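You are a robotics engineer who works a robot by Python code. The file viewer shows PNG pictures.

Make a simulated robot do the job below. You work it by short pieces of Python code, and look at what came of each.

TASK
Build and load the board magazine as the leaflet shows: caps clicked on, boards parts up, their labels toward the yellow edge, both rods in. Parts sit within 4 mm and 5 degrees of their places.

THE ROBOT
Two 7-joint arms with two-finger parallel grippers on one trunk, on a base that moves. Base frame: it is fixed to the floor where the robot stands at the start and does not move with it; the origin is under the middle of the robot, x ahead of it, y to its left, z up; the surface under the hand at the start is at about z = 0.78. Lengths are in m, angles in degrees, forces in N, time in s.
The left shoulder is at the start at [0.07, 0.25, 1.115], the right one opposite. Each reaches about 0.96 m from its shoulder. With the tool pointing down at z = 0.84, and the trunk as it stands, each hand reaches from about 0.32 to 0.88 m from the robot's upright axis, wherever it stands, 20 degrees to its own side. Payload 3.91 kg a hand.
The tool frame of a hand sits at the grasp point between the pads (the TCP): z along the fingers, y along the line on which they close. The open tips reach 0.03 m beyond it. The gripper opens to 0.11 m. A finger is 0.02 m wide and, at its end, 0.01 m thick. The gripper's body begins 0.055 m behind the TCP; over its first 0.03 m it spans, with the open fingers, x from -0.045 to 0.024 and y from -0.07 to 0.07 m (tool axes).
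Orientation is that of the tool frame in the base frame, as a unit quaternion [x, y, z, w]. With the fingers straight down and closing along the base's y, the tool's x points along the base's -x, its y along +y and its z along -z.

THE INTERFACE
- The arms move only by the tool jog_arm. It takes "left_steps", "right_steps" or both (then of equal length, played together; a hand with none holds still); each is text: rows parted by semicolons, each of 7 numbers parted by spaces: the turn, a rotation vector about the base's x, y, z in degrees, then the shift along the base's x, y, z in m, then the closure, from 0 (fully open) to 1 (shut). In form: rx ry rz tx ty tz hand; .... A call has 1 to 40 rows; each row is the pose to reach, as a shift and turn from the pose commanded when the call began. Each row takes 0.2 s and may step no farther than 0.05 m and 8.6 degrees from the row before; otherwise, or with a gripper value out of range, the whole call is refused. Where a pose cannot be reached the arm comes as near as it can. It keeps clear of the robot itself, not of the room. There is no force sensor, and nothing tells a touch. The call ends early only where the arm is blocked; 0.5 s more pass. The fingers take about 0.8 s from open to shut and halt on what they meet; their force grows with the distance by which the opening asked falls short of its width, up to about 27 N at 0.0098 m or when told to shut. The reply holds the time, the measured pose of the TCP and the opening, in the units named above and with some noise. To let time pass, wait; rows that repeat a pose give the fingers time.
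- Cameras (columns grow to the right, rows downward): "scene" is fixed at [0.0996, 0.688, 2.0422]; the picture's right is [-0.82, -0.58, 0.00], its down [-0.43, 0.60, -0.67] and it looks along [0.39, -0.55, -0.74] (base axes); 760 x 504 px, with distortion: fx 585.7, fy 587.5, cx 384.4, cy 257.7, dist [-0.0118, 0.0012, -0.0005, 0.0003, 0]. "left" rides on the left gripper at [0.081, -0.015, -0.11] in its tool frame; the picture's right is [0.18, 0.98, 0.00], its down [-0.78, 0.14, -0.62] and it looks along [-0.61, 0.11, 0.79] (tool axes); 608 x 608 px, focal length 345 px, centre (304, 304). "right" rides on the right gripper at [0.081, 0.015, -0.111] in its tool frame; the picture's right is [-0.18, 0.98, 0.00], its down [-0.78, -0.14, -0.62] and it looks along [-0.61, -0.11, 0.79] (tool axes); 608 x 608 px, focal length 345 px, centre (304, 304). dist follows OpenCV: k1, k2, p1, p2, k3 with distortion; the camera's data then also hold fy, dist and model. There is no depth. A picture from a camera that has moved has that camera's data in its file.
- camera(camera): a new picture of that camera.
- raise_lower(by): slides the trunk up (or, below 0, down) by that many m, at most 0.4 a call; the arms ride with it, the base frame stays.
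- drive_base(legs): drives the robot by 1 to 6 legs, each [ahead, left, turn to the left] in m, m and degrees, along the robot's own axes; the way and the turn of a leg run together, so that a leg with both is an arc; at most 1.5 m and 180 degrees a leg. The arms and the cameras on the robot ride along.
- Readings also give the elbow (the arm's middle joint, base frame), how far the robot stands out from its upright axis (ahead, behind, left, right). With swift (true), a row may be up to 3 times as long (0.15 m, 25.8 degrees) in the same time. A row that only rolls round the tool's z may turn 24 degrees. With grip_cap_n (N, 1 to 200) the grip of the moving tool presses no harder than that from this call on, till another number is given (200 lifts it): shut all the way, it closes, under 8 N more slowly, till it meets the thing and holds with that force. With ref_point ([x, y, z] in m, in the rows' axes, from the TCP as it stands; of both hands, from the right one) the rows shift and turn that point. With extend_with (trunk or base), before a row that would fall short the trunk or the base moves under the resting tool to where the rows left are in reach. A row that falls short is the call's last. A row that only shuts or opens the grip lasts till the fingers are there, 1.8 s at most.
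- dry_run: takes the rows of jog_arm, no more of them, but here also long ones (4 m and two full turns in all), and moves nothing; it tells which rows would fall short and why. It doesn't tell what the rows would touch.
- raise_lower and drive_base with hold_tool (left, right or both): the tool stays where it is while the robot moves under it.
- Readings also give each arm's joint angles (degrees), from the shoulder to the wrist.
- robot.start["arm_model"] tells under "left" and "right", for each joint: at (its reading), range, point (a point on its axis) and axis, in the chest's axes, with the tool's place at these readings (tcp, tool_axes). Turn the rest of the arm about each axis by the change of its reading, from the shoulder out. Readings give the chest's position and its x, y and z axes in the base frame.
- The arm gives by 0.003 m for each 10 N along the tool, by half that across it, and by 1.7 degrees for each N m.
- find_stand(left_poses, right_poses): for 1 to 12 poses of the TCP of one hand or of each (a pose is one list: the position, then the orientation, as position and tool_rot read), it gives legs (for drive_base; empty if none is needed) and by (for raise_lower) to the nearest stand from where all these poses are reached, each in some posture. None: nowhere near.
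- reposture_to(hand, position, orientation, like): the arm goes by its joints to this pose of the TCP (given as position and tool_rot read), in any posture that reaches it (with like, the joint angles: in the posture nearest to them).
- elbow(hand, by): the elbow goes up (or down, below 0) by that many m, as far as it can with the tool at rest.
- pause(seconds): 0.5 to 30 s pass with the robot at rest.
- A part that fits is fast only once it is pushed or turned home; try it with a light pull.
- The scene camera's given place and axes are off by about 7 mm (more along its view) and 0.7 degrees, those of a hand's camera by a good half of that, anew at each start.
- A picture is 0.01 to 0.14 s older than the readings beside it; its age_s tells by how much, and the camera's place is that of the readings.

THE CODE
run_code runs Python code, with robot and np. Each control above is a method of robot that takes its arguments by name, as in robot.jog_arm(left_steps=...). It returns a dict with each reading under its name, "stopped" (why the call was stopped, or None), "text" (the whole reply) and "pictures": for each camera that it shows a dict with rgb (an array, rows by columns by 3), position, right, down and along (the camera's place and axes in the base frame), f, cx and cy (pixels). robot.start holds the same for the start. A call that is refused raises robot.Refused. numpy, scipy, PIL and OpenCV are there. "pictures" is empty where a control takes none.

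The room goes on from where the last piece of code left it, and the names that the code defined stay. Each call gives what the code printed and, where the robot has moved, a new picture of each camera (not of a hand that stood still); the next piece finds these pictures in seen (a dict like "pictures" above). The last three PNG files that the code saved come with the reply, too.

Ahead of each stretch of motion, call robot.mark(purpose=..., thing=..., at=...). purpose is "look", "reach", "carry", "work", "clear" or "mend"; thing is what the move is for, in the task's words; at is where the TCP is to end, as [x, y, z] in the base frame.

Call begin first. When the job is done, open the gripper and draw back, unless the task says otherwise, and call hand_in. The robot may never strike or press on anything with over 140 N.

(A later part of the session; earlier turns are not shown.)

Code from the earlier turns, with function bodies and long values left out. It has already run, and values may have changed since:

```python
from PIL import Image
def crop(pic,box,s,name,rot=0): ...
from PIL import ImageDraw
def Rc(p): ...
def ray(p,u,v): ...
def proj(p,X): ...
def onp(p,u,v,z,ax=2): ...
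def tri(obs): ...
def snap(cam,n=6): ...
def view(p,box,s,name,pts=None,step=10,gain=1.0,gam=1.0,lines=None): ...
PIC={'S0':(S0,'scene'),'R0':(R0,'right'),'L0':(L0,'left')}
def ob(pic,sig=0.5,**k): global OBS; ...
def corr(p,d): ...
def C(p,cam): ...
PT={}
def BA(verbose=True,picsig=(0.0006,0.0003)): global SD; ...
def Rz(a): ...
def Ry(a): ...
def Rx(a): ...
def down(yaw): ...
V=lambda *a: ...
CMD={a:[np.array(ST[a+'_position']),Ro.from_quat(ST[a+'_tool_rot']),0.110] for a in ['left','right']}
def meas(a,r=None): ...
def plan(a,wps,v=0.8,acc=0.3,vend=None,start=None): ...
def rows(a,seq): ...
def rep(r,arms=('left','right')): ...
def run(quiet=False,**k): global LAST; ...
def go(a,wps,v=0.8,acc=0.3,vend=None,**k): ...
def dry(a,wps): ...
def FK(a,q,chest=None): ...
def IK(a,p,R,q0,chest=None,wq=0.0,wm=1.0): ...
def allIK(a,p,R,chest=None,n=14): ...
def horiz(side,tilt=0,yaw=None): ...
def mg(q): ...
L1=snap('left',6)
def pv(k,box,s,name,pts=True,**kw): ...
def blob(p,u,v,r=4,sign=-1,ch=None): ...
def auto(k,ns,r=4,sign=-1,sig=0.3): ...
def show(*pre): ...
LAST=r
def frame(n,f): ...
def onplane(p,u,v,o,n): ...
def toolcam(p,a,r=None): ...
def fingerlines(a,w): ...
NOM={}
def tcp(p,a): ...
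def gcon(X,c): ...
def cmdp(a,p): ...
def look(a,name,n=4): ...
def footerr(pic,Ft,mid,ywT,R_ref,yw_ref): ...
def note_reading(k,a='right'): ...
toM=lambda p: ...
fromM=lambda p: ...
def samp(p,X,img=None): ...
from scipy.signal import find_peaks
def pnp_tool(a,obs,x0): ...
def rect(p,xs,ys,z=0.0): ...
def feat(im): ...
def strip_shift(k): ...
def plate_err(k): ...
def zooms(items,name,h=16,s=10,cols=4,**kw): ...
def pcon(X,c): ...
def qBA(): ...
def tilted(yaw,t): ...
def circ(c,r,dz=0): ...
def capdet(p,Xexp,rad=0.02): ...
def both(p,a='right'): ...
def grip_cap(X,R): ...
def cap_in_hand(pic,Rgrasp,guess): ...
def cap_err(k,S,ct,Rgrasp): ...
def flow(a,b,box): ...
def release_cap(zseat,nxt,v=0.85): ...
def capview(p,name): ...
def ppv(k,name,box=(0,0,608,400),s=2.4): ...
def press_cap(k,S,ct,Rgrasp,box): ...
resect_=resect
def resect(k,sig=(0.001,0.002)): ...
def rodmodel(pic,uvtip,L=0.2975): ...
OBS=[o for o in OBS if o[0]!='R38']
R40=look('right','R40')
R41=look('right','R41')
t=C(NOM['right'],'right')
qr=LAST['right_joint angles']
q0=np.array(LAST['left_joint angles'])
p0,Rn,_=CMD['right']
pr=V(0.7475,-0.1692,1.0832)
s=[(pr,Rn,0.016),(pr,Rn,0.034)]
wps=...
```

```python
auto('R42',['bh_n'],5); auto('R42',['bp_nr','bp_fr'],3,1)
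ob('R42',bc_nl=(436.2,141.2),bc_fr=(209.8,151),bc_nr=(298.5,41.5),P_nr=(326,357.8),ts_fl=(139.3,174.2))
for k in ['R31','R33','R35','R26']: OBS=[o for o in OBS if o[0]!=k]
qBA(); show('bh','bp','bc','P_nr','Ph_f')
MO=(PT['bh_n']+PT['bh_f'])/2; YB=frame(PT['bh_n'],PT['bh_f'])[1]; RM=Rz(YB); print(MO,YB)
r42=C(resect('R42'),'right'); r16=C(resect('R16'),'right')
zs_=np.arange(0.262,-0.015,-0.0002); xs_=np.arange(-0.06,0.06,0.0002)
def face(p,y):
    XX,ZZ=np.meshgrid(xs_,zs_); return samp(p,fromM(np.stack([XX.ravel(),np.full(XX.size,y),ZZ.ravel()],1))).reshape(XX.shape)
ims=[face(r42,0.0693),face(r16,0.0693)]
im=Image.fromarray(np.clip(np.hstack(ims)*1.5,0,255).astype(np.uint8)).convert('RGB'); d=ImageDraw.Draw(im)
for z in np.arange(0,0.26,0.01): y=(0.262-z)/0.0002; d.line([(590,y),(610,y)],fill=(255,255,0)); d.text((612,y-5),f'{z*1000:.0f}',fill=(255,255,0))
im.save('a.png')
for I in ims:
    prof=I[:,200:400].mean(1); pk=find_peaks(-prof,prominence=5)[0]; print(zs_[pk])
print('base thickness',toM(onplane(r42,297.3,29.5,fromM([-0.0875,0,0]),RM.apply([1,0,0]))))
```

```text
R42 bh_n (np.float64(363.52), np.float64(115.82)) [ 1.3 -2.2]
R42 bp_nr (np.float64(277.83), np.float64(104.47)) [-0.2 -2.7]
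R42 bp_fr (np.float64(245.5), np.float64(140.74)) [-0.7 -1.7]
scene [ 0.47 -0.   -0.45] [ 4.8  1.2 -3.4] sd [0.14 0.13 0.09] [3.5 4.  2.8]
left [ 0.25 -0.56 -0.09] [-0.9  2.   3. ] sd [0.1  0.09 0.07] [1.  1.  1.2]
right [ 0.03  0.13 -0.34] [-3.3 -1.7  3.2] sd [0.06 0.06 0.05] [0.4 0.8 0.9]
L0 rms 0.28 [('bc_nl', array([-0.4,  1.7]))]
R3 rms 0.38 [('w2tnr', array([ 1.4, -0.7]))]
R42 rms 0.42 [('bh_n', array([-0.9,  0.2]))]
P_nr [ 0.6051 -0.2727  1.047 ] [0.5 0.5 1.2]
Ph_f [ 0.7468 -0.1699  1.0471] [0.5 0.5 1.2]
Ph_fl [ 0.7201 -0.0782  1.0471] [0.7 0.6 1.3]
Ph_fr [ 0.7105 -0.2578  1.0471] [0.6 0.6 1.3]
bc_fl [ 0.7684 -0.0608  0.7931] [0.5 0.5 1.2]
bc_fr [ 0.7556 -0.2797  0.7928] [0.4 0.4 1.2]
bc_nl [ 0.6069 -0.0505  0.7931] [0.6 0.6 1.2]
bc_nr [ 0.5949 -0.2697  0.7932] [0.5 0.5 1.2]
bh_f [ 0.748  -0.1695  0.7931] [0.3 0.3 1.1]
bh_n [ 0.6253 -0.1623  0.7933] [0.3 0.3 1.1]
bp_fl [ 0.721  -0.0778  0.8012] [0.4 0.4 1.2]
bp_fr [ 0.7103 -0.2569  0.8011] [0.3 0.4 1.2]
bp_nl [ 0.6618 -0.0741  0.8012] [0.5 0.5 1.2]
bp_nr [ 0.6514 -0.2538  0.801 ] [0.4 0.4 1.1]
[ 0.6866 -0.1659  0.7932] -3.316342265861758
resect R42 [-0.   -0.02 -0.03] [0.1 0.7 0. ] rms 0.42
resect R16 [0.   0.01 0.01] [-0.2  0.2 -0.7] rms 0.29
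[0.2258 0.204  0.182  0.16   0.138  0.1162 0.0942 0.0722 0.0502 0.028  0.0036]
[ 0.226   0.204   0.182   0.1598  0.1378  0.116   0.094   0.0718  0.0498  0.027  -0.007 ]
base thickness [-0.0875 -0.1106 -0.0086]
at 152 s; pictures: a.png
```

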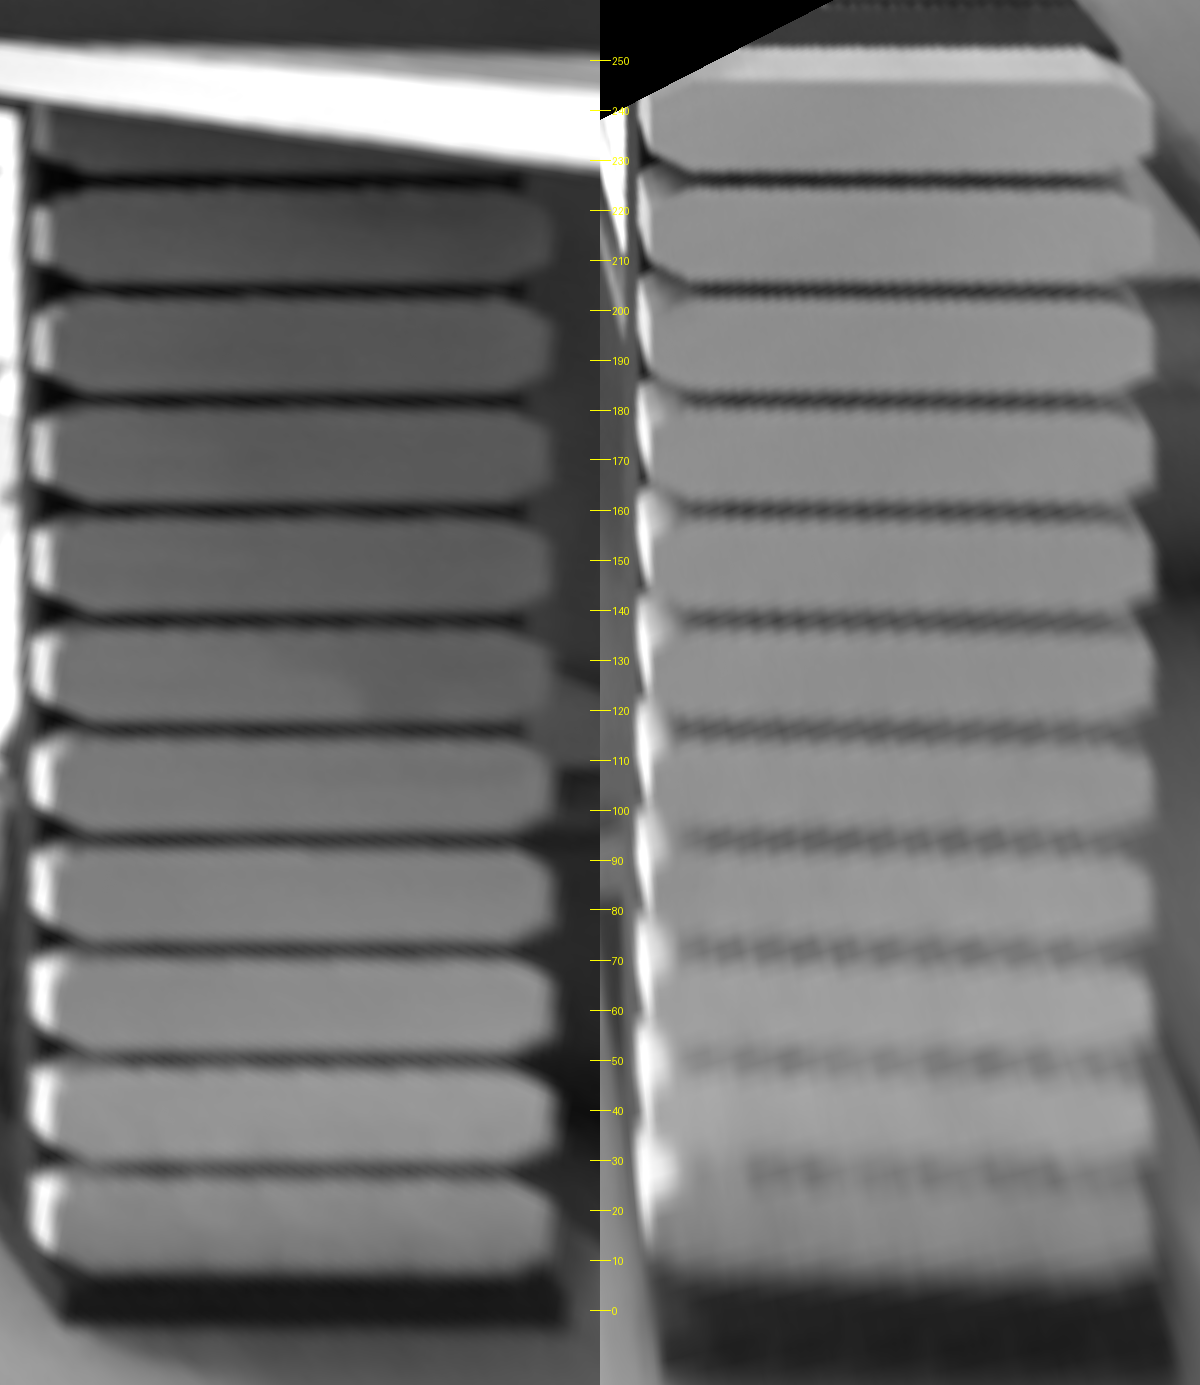

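```python
ZSL=[MO[2]+0.028+0.022*i for i in range(10)]
def bframe(n):
    r,l=PT[n+'r'],PT[n+'l']; d=l-r; return (r+l)/2,np.degrees(np.arctan2(-d[0],d[1])),np.linalg.norm(d)
for n in ['A0','A1','A2','A3','A4','B0','B1','B2','B3','B4']: print(n,*bframe(n))
b,yb,w=bframe('A1'); pt=V(b[0]-0.01,b[1]+0.01,1.13); Rl=down(-93.3)
q1,e,er,el=IK('left',pt,Rl,[80,55,-90,115,80,-90,-30]); print(q1.round(0),el)
robot.mark(purpose='reach',thing='green board',at=[b[0],b[1],0.913])
try:
    r=robot.reposture_to(hand='left',position=list(pt),orientation=list(Rl.as_quat()),like=list(q1)); LAST=r
    CMD['left']=[pt,Rl,0.11]; rep(r)
except robot.Refused as ex: print('refused',ex)
```

```text
A0 [0.5134 0.122  0.8935] -3.4454809280764707 0.14600914265467302
A1 [0.5476 0.1203 0.8935] -3.1044995264648017 0.14536745464597264
A2 [0.5815 0.1183 0.8935] -3.3771409778745904 0.14688091041803153
A3 [0.6151 0.1162 0.8935] -3.735598704018252 0.1465211319268028
A4 [0.649  0.114  0.8935] -3.198999307130144 0.145414396465851
B0 [0.5246 0.3116 0.8935] -2.9950685087977478 0.14605138558940414
B1 [0.5583 0.3094 0.8935] -3.184888287297829 0.14579797144072898
B2 [0.5923 0.3076 0.8935] -3.122348071280942 0.1457535573007181
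B3 [0.6261 0.3055 0.8935] -2.9015856836554756 0.14556605833800343
B4 [0.6601 0.3034 0.8935] -3.1274085446975715 0.1454184543800914
[ 99.  57. -98. 119.  94. -87. -32.] [0.3438 0.4457 1.3378]
t 157.8 stopped None
left [0.5374 0.1298 1.1303] err mm [-0.2 -0.5  0.3] deg [ 0.08 -0.08 -0.1 ] w 0.1102 q [97.4, 57.4, -96.1, 119.4, 93.3, -88.2, -31.5] elb [0.338, 0.4467, 1.3337]
right [ 0.5314 -0.3403  1.0303] err mm [ 1.4 -0.3  0.3] deg [-0.04  0.02 -0.23] w 0.1098 q [90.1, 66.8, -114.0, 130.7, -129.7, 36.4, -143.9] elb [0.2832, -0.7376, 1.2964]
at 158 s; pictures: scene, left
```

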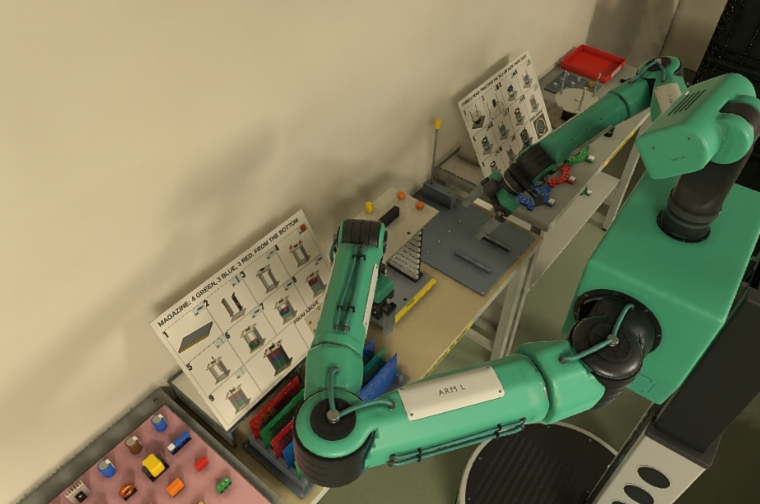

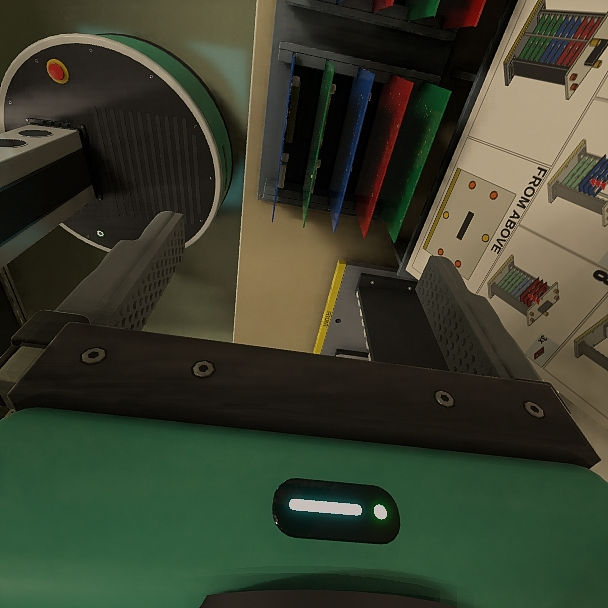

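```python
L6=look('left','L6',8)
pv('L6',(245,30,475,260),6,'a.png',gam=0.7)
pv('L6',(300,240,440,370),7,'b.png',gam=0.7)
pv('R42',(430,80,608,290),6,'c.png',gam=0.7)
```

```text
L6 camTCP [0.537  0.1299 1.1294] -cmd mm [-0.6 -0.4 -0.6] deg [ 0.07 -0.03 -0.1 ] age 0.047
at 158 s; pictures: a.png, b.png, c.png
```

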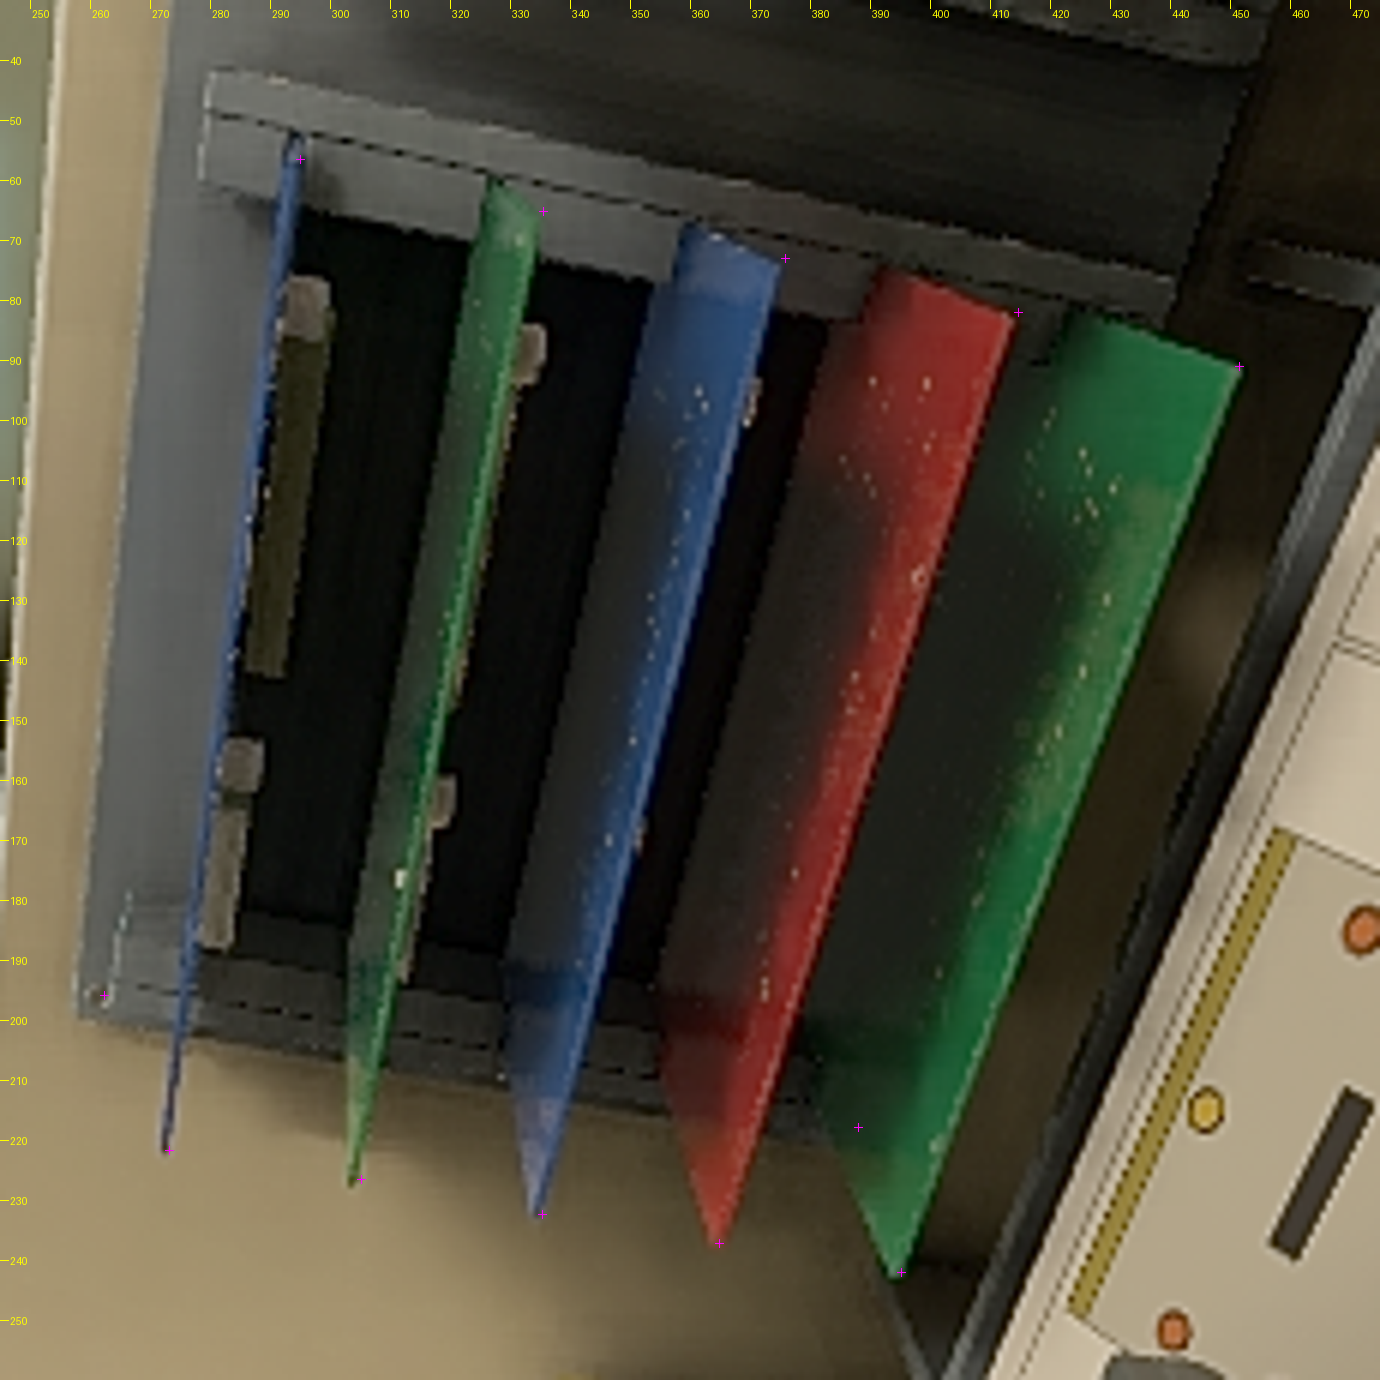

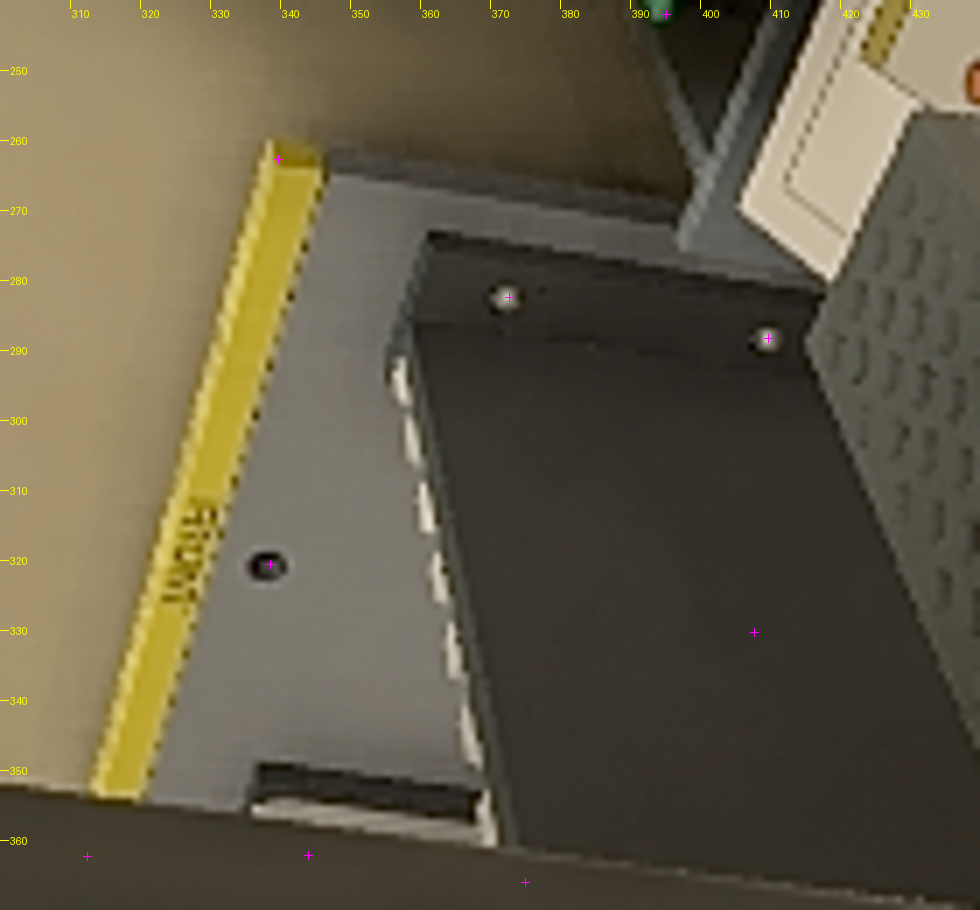

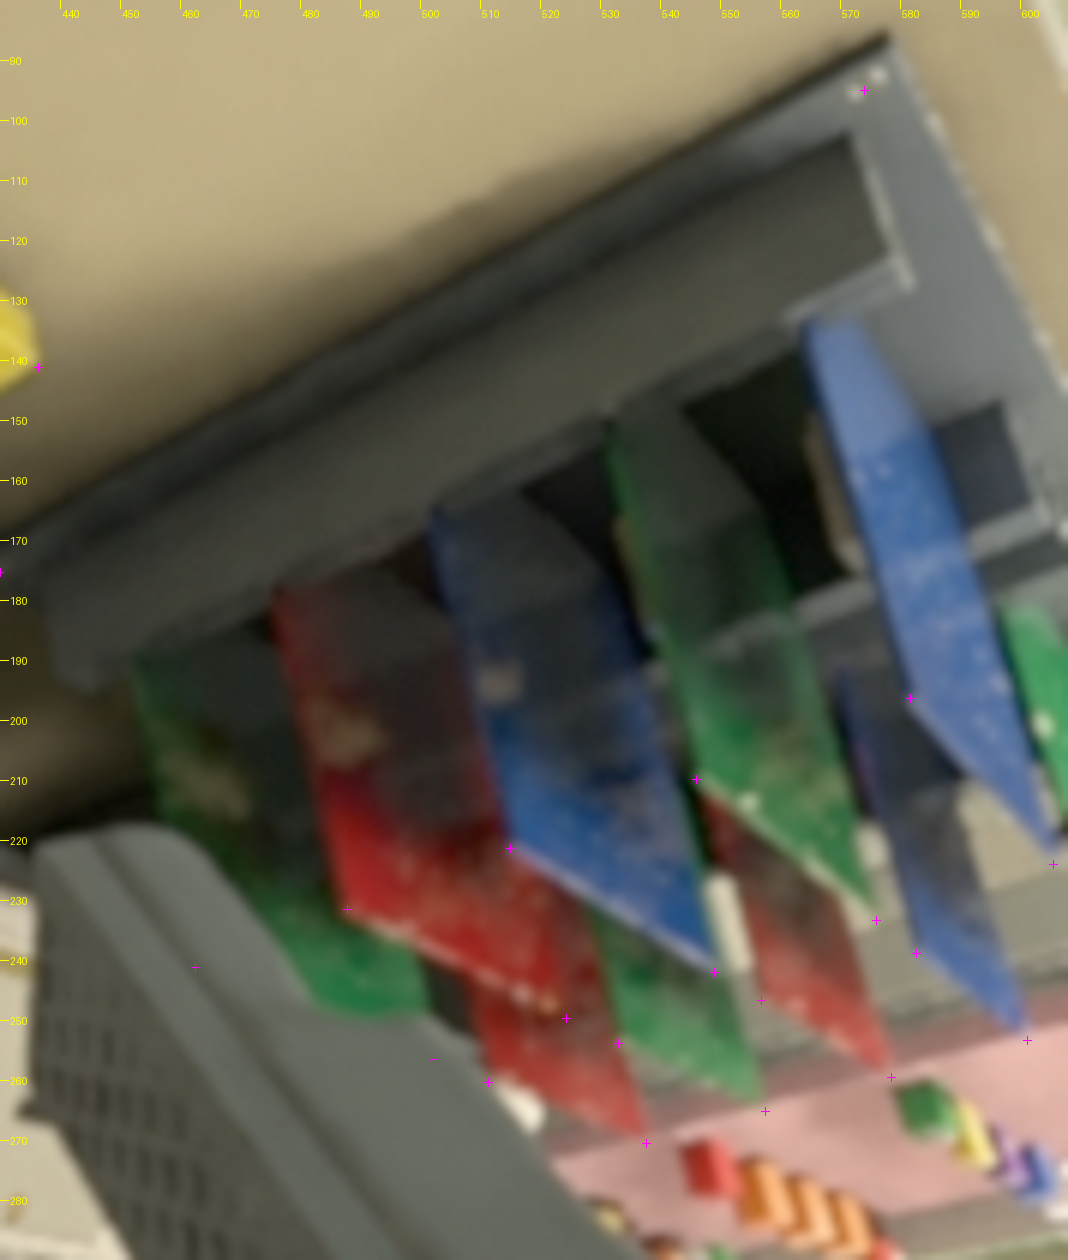

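```python
ob('L6',A0l=(294.5,57),A0r=(272.5,222),A1l=(335,66),A1r=(303.7,227.8),A2l=(375.3,74),A2r=(334.5,233),A3l=(414,82.7),A3r=(364.3,238),A4l=(451.3,91),A4r=(394.3,243),bh_n=(338.1,320.9),bp_nl=(372.3,282.5),bp_fl=(409.6,288.3),bc_nl=(339,263.3))
ob('R42',sig=0.7,A0r=(581.5,197),A1r=(546,209.8),A2r=(514.7,221),A3r=(487.8,231.3),A2l=(549.3,241.8),A3l=(524,249),A1l=(576,232),A0l=(606,222.5),B3l=(557.3,263.7),B2l=(578.5,258),B1l=(601,252),B4l=(538,269.3))
OBS=[o for o in OBS if (o[0],o[1])!=('L0','bc_nl')]
qBA()
for n in ['A0','A1','A2','A3','A4','B0','B1','B2','B3','B4']: print(n,*bframe(n))
MO=(PT['bh_n']+PT['bh_f'])/2; YB=frame(PT['bh_n'],PT['bh_f'])[1]; RM=Rz(YB); print(MO,YB); ZSL=[MO[2]+0.028+0.022*i for i in range(10)]
b,yb,w=bframe('A1'); Rl=down(-90-3.3)
go('left',[(b+[0,0,0.10],Rl,0.022,0.04),(b+[0,0,0.045],None,None)],v=0.7,acc=0.2,vend=0.12)
L7=look('left','L7',4)
pv('L7',(200,0,480,370),3.5,'a.png',gam=0.7,lines=fingerlines('left',0.022))
```

```text
scene [ 0.48 -0.02 -0.43] [ 5.6  1.2 -3.5] sd [0.13 0.12 0.09] [3.4 3.7 2.6]
left [ 0.22 -0.53 -0.1 ] [-0.8  1.8  2.6] sd [0.09 0.08 0.07] [0.8 0.9 1.2]
right [-0.02  0.13 -0.32] [-3.4 -1.7  2.6] sd [0.06 0.05 0.05] [0.4 0.7 0.9]
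R3 rms 0.38 [('w2tnr', array([ 1.4, -0.7]))]
R42 rms 0.47 [('bh_n', array([-1.1,  0.2]))]
A0 [0.5133 0.1221 0.8942] -3.4066748141388046 0.14577791804233525
A1 [0.5474 0.1201 0.8942] -3.2437586919176034 0.14569829889523864
A2 [0.5814 0.1181 0.8942] -3.4055759481721255 0.14681299274524912
A3 [0.615  0.116  0.8942] -3.7096220142403986 0.14651127058180688
A4 [0.6489 0.114  0.8942] -3.2986207492921586 0.14616623307175503
B0 [0.5244 0.3114 0.8941] -2.995496863321568 0.14600792645532673
B1 [0.5581 0.3092 0.8941] -3.2093735470328704 0.14573033167492447
B2 [0.592  0.3074 0.8941] -3.1085827757279065 0.14566140967423763
B3 [0.6259 0.3053 0.8941] -2.9294709903571743 0.14548416849037596
B4 [0.6598 0.3032 0.8942] -3.0641977682569164 0.14533849095367726
[ 0.6866 -0.1659  0.7937] -3.31992819295102
t 160.1 stopped None
left [0.5444 0.1198 0.9401] err mm [-3.  -0.3  0.9] deg [ 0.24 -0.09 -0.1 ] w 0.0214 q [80.2, 51.7, -105.1, 111.7, 75.0, -71.5, -30.0] elb [0.3665, 0.423, 1.2521]
L7 camTCP [0.545  0.1199 0.9395] -cmd mm [-2.4 -0.2  0.3] deg [ 0.23  0.08 -0.21] age 0.037
at 160 s; pictures: scene, left, a.png
```

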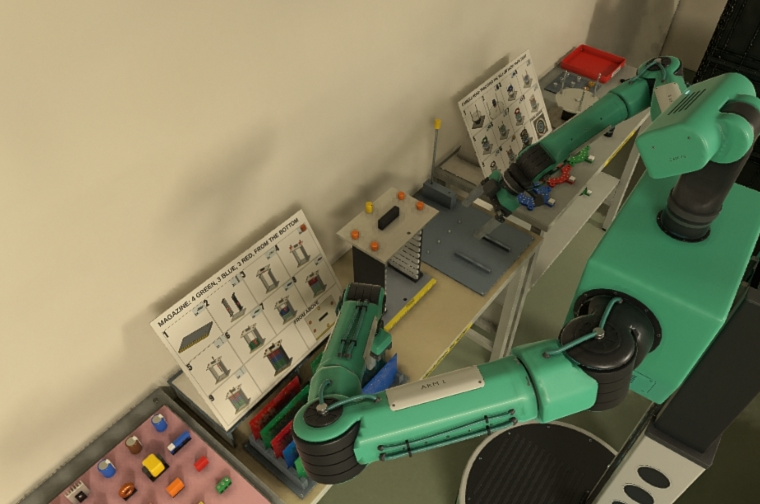

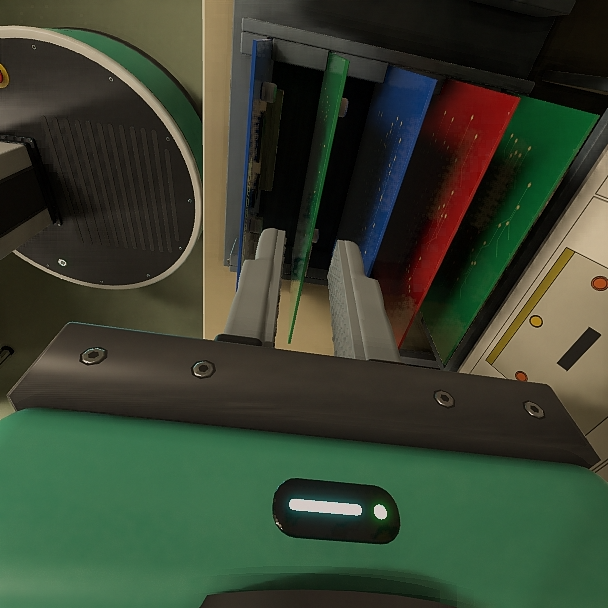

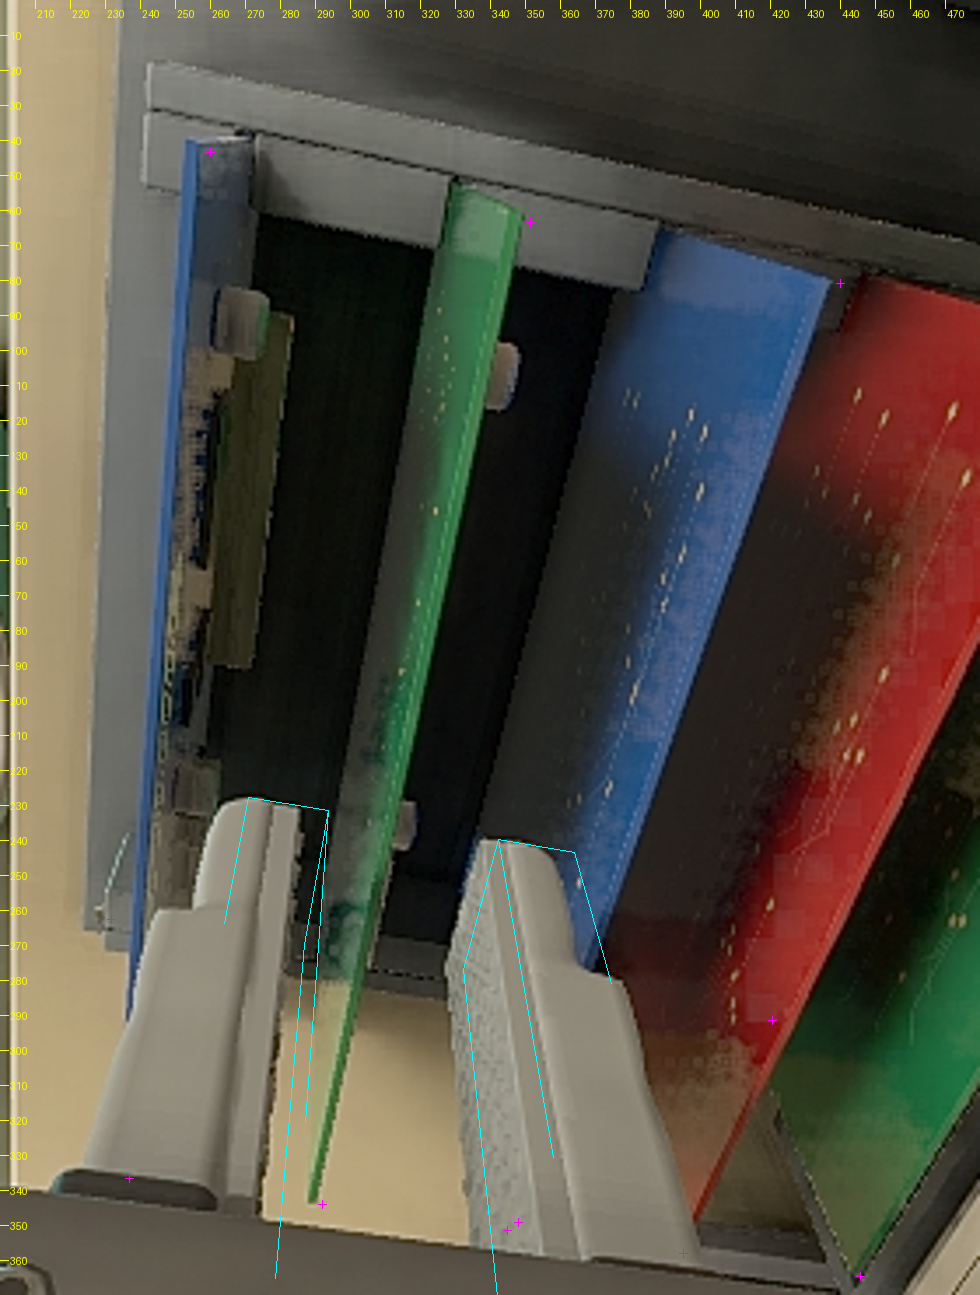

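```python
tl=C(NOM['left'],'left')
print([onp(tl,*uv,0.0453) for uv in [(347.5,60.5),(289.3,343.3)]])
p=b+[0.001,0,0.018]
s=plan('left',[(p,None,0.018)],v=0.35,acc=0.2)
run(left=s+[(p,Rl,0.0)])
L8=look('left','L8',4)
pv('L8',(220,0,440,370),3.6,'a.png',gam=0.7,lines=fingerlines('left',0.002))
```

```text
[array([0.0737, 0.0004, 0.0453]), array([-0.0728,  0.0009,  0.0453])]
t 161.7 stopped None
left [0.5481 0.1214 0.912 ] err mm [-0.3  1.3 -0.2] deg [-0.08  0.08 -0.1 ] w 0.0006 q [77.3, 50.7, -105.6, 109.2, 73.2, -69.0, -30.6] elb [0.3702, 0.418, 1.2373]
L8 camTCP [0.5478 0.1193 0.9103] -cmd mm [-0.6 -0.7 -1.9] deg [-0.06  0.16 -0.21] age 0.045
at 162 s; pictures: scene, left, a.png
```

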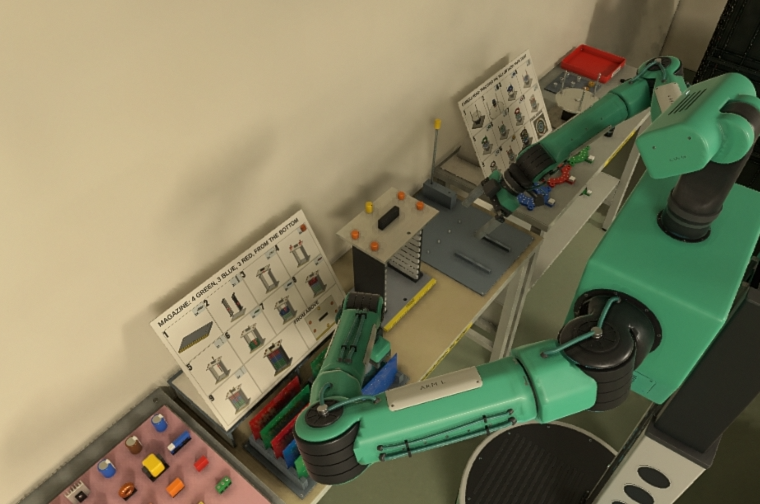

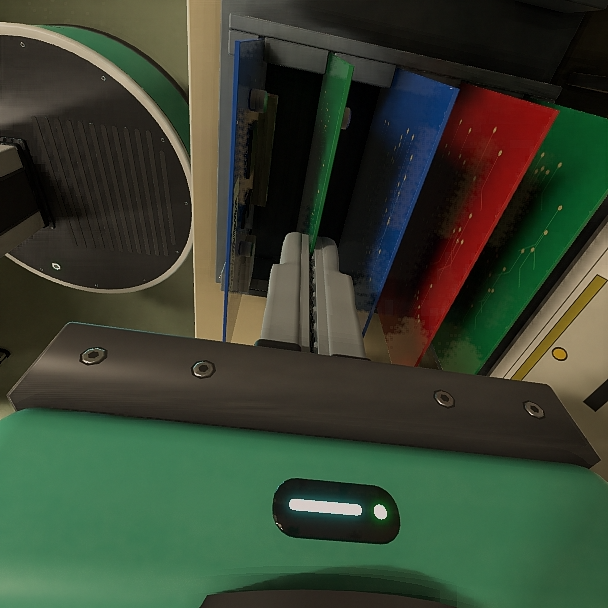

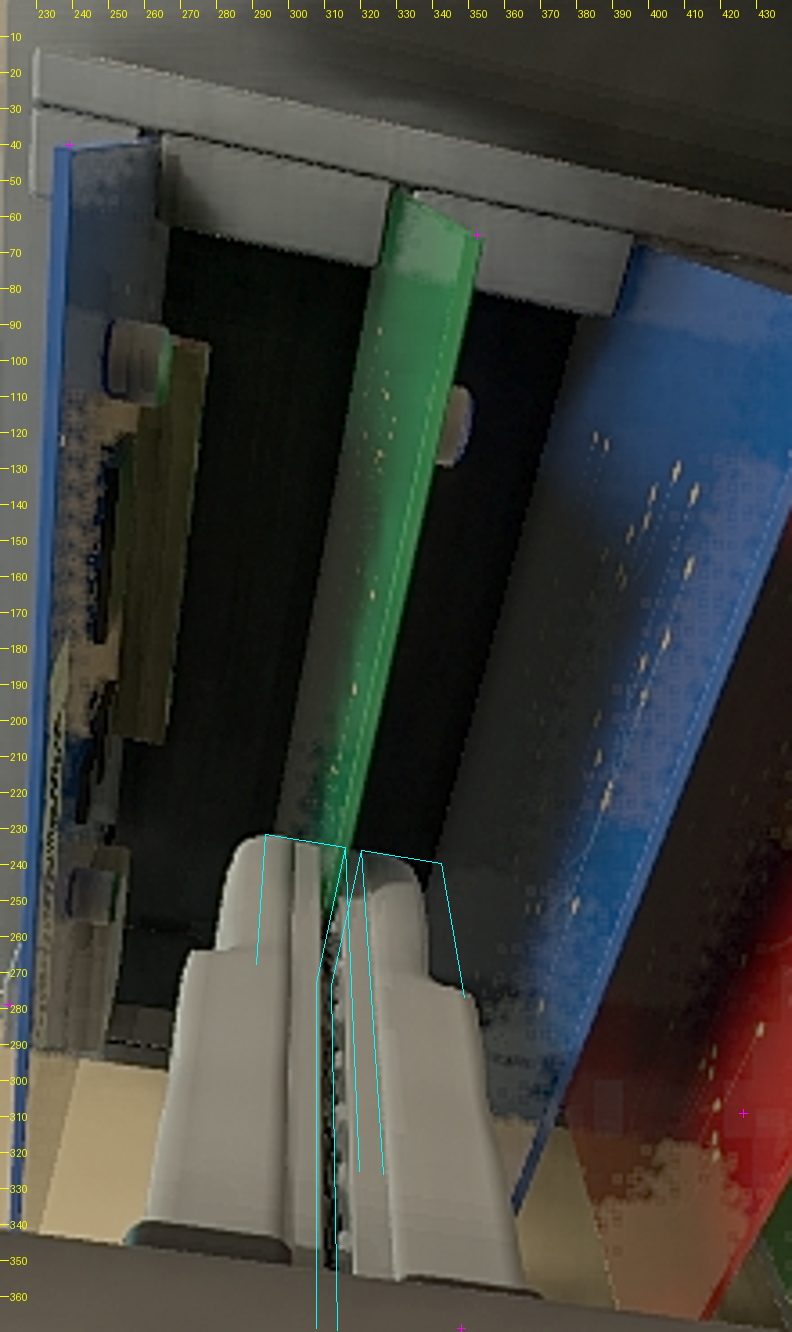

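```python
def hor(t,yaw=0.0,roll=0.0): return Rz(YB+yaw)*Rx(roll)*Ry(-90+t)*down(-90)
print(hor(8.5).apply([0,0,1]),hor(8.5).apply([0,1,0]),hor(8.5).apply([1,0,0]))
BD=0.11; YF=-0.0024
def pose_for(lead,R,zt=0.018,x0=0.0,yb=YF):
    """TCP that puts the board's leading-edge midpoint at lead (magazine frame)"""
    return fromM(lead)-R.apply([x0,yb,zt+BD])
R0_=hor(8.5); pre=pose_for([-0.075,0,0.028+0.004],R0_); print(pre)
p0=CMD['left'][0]
wps=[(p0+[0,0,0.125],None,0.0,0.025),((0.475,0.03,1.02),hor(48),0.0,0.06),(pre+[-0.015,0.015,0.05],hor(12),0.0,0.03),(pre,R0_,0.0)]
dry('left',wps+[(pose_for([0.055,0,0.028],hor(0))+[0,0,0.009],hor(18),0)])
robot.mark(purpose='carry',thing='green board',at=list(pose_for([0.055,0,0.028],hor(0))))
go('left',wps,v=0.8,acc=0.2,vend=0.08)
L9=look('left','L9',4); R43=look('right','R43',4)
pv('L9',(180,0,480,370),3.6,'a.png',gam=0.7)
pv('R43',(280,0,560,230),5,'b.png',gam=0.8)
```

```text
[ 0.9874 -0.0573 -0.1478] [ 0.1476 -0.0086  0.989 ] [ 0.0579  0.9983 -0.    ]
[ 0.4857 -0.1542  0.847 ]
every row is in reach
t 166.8 stopped None
left [ 0.4856 -0.1553  0.8454] err mm [-0.1 -1.1 -1.6] deg [0.28 0.27 0.02] w 0.0005 q [45.2, 12.0, -116.4, 97.6, -39.5, -99.5, 22.6] elb [0.3803, 0.1859, 1.0186]
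L9 camTCP [ 0.4847 -0.1553  0.8457] -cmd mm [-1.  -1.1 -1.3] deg [0.18 0.26 0.02] age 0.017
R43 camTCP [ 0.5313 -0.3425  1.0296] -cmd mm [ 1.3 -2.5 -0.4] deg [ 0.06  0.06 -0.1 ] age 0.029
at 167 s; pictures: scene, left, a.png, b.png
```

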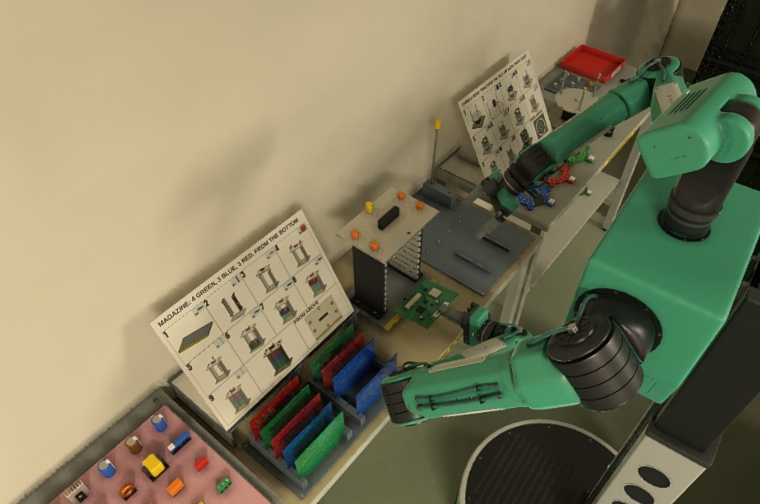

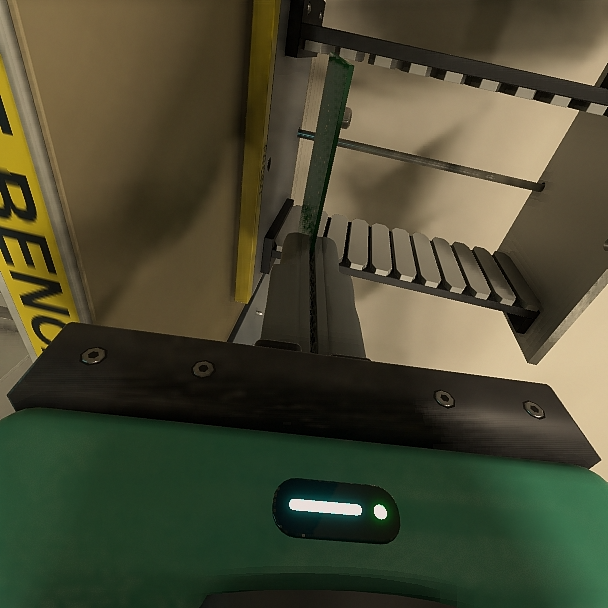

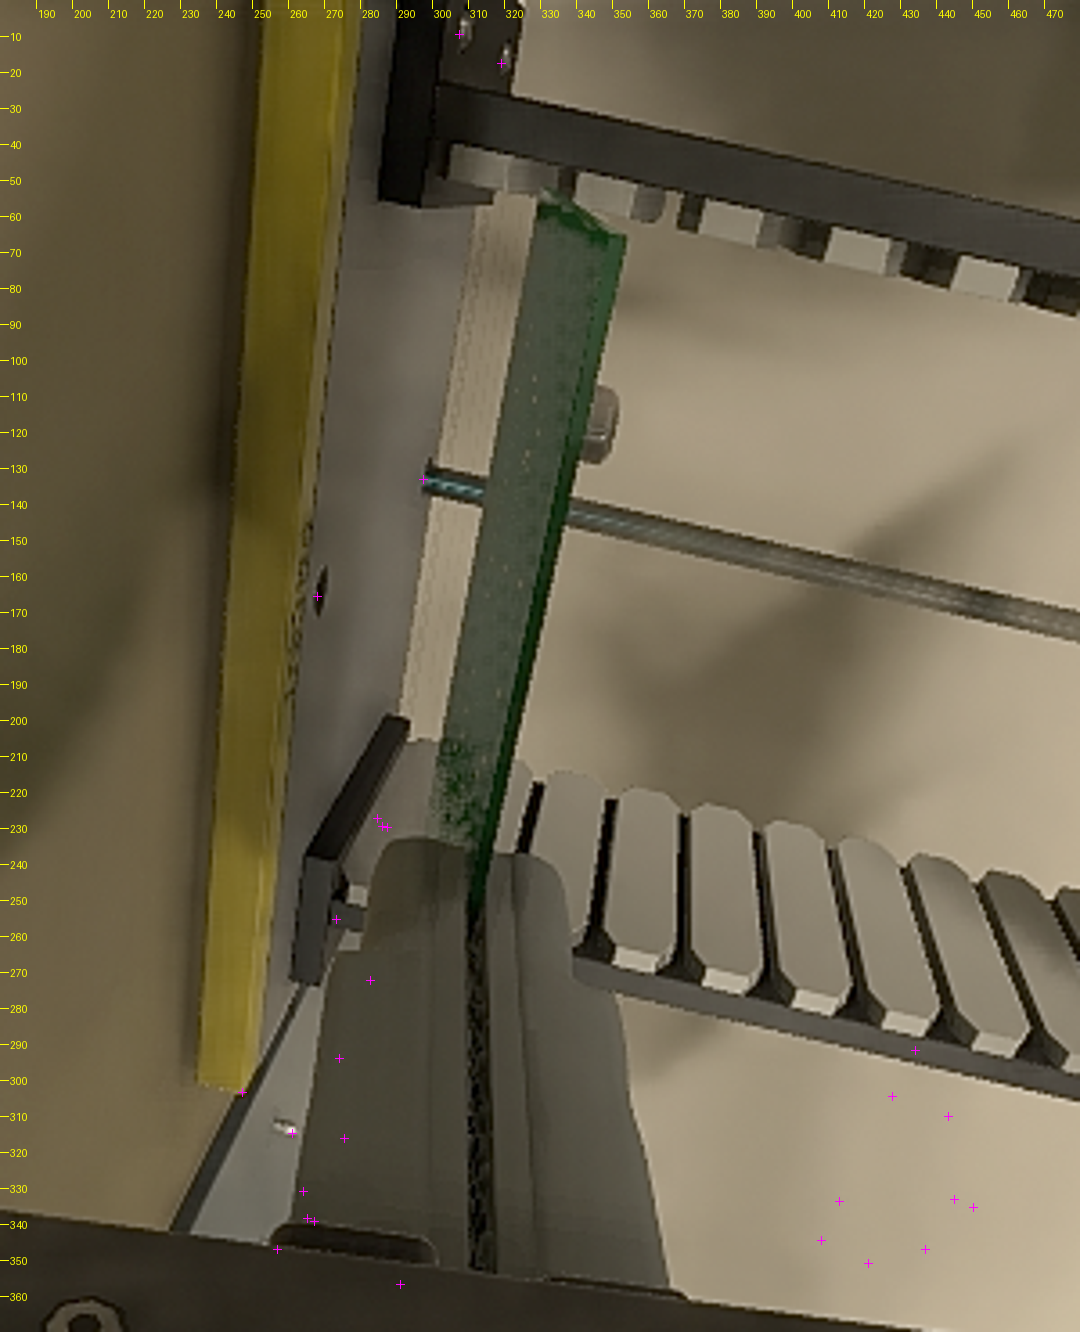

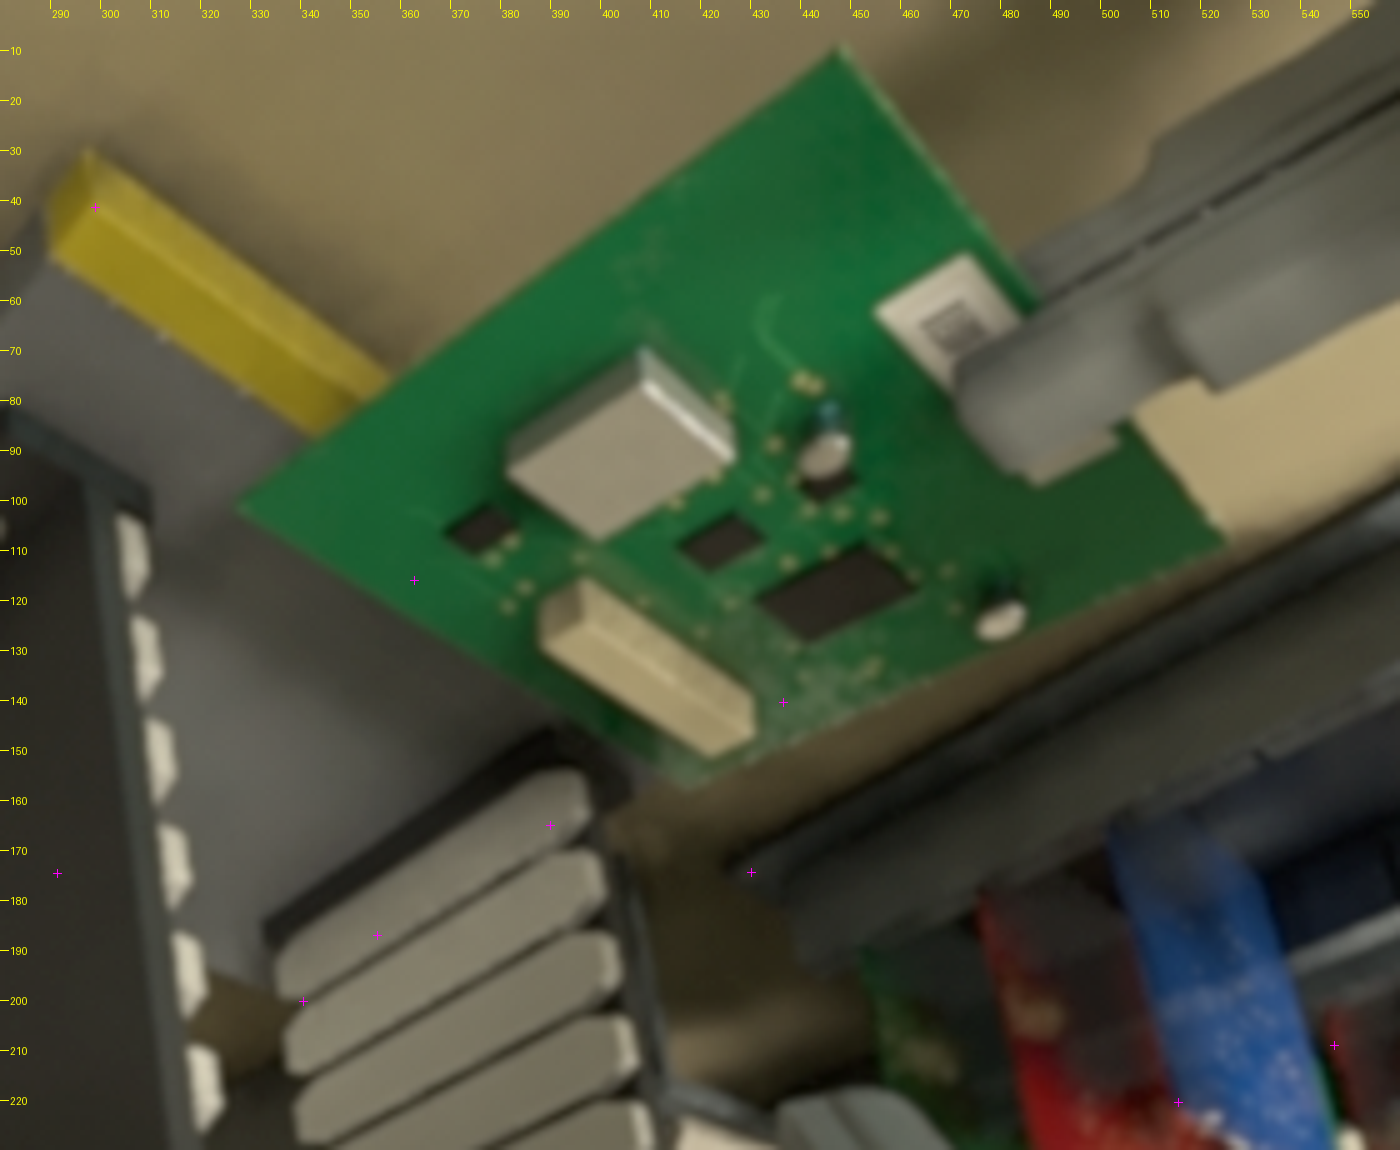

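```python
import inspect
pR=C(resect('R42'),'right')
pR43=dict(pR); pR43['rgb']=PIC['R43'][0]['rgb']
view(pR43,(0,0,608,400),2.4,'a.png',step=20)
pL=C(*PIC['L9'])
view(pL,(0,0,608,400),2.4,'b.png',step=20)
view(pR43,(260,0,560,220),5,'c.png',step=10)
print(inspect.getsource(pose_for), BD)
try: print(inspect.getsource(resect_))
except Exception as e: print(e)
```

```text
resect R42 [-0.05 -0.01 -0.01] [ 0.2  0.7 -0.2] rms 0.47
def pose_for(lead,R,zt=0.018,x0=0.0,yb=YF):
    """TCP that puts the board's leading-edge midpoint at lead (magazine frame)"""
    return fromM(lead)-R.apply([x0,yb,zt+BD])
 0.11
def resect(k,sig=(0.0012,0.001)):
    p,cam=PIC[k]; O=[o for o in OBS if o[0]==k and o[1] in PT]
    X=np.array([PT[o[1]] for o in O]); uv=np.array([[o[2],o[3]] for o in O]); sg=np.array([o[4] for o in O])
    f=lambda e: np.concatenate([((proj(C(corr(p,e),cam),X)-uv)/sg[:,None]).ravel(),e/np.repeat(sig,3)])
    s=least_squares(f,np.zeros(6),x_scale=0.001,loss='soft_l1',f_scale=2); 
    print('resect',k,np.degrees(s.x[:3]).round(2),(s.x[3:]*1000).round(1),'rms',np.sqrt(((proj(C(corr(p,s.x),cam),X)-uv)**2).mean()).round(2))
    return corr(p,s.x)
at 167 s; pictures: a.png, b.png, c.png
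```

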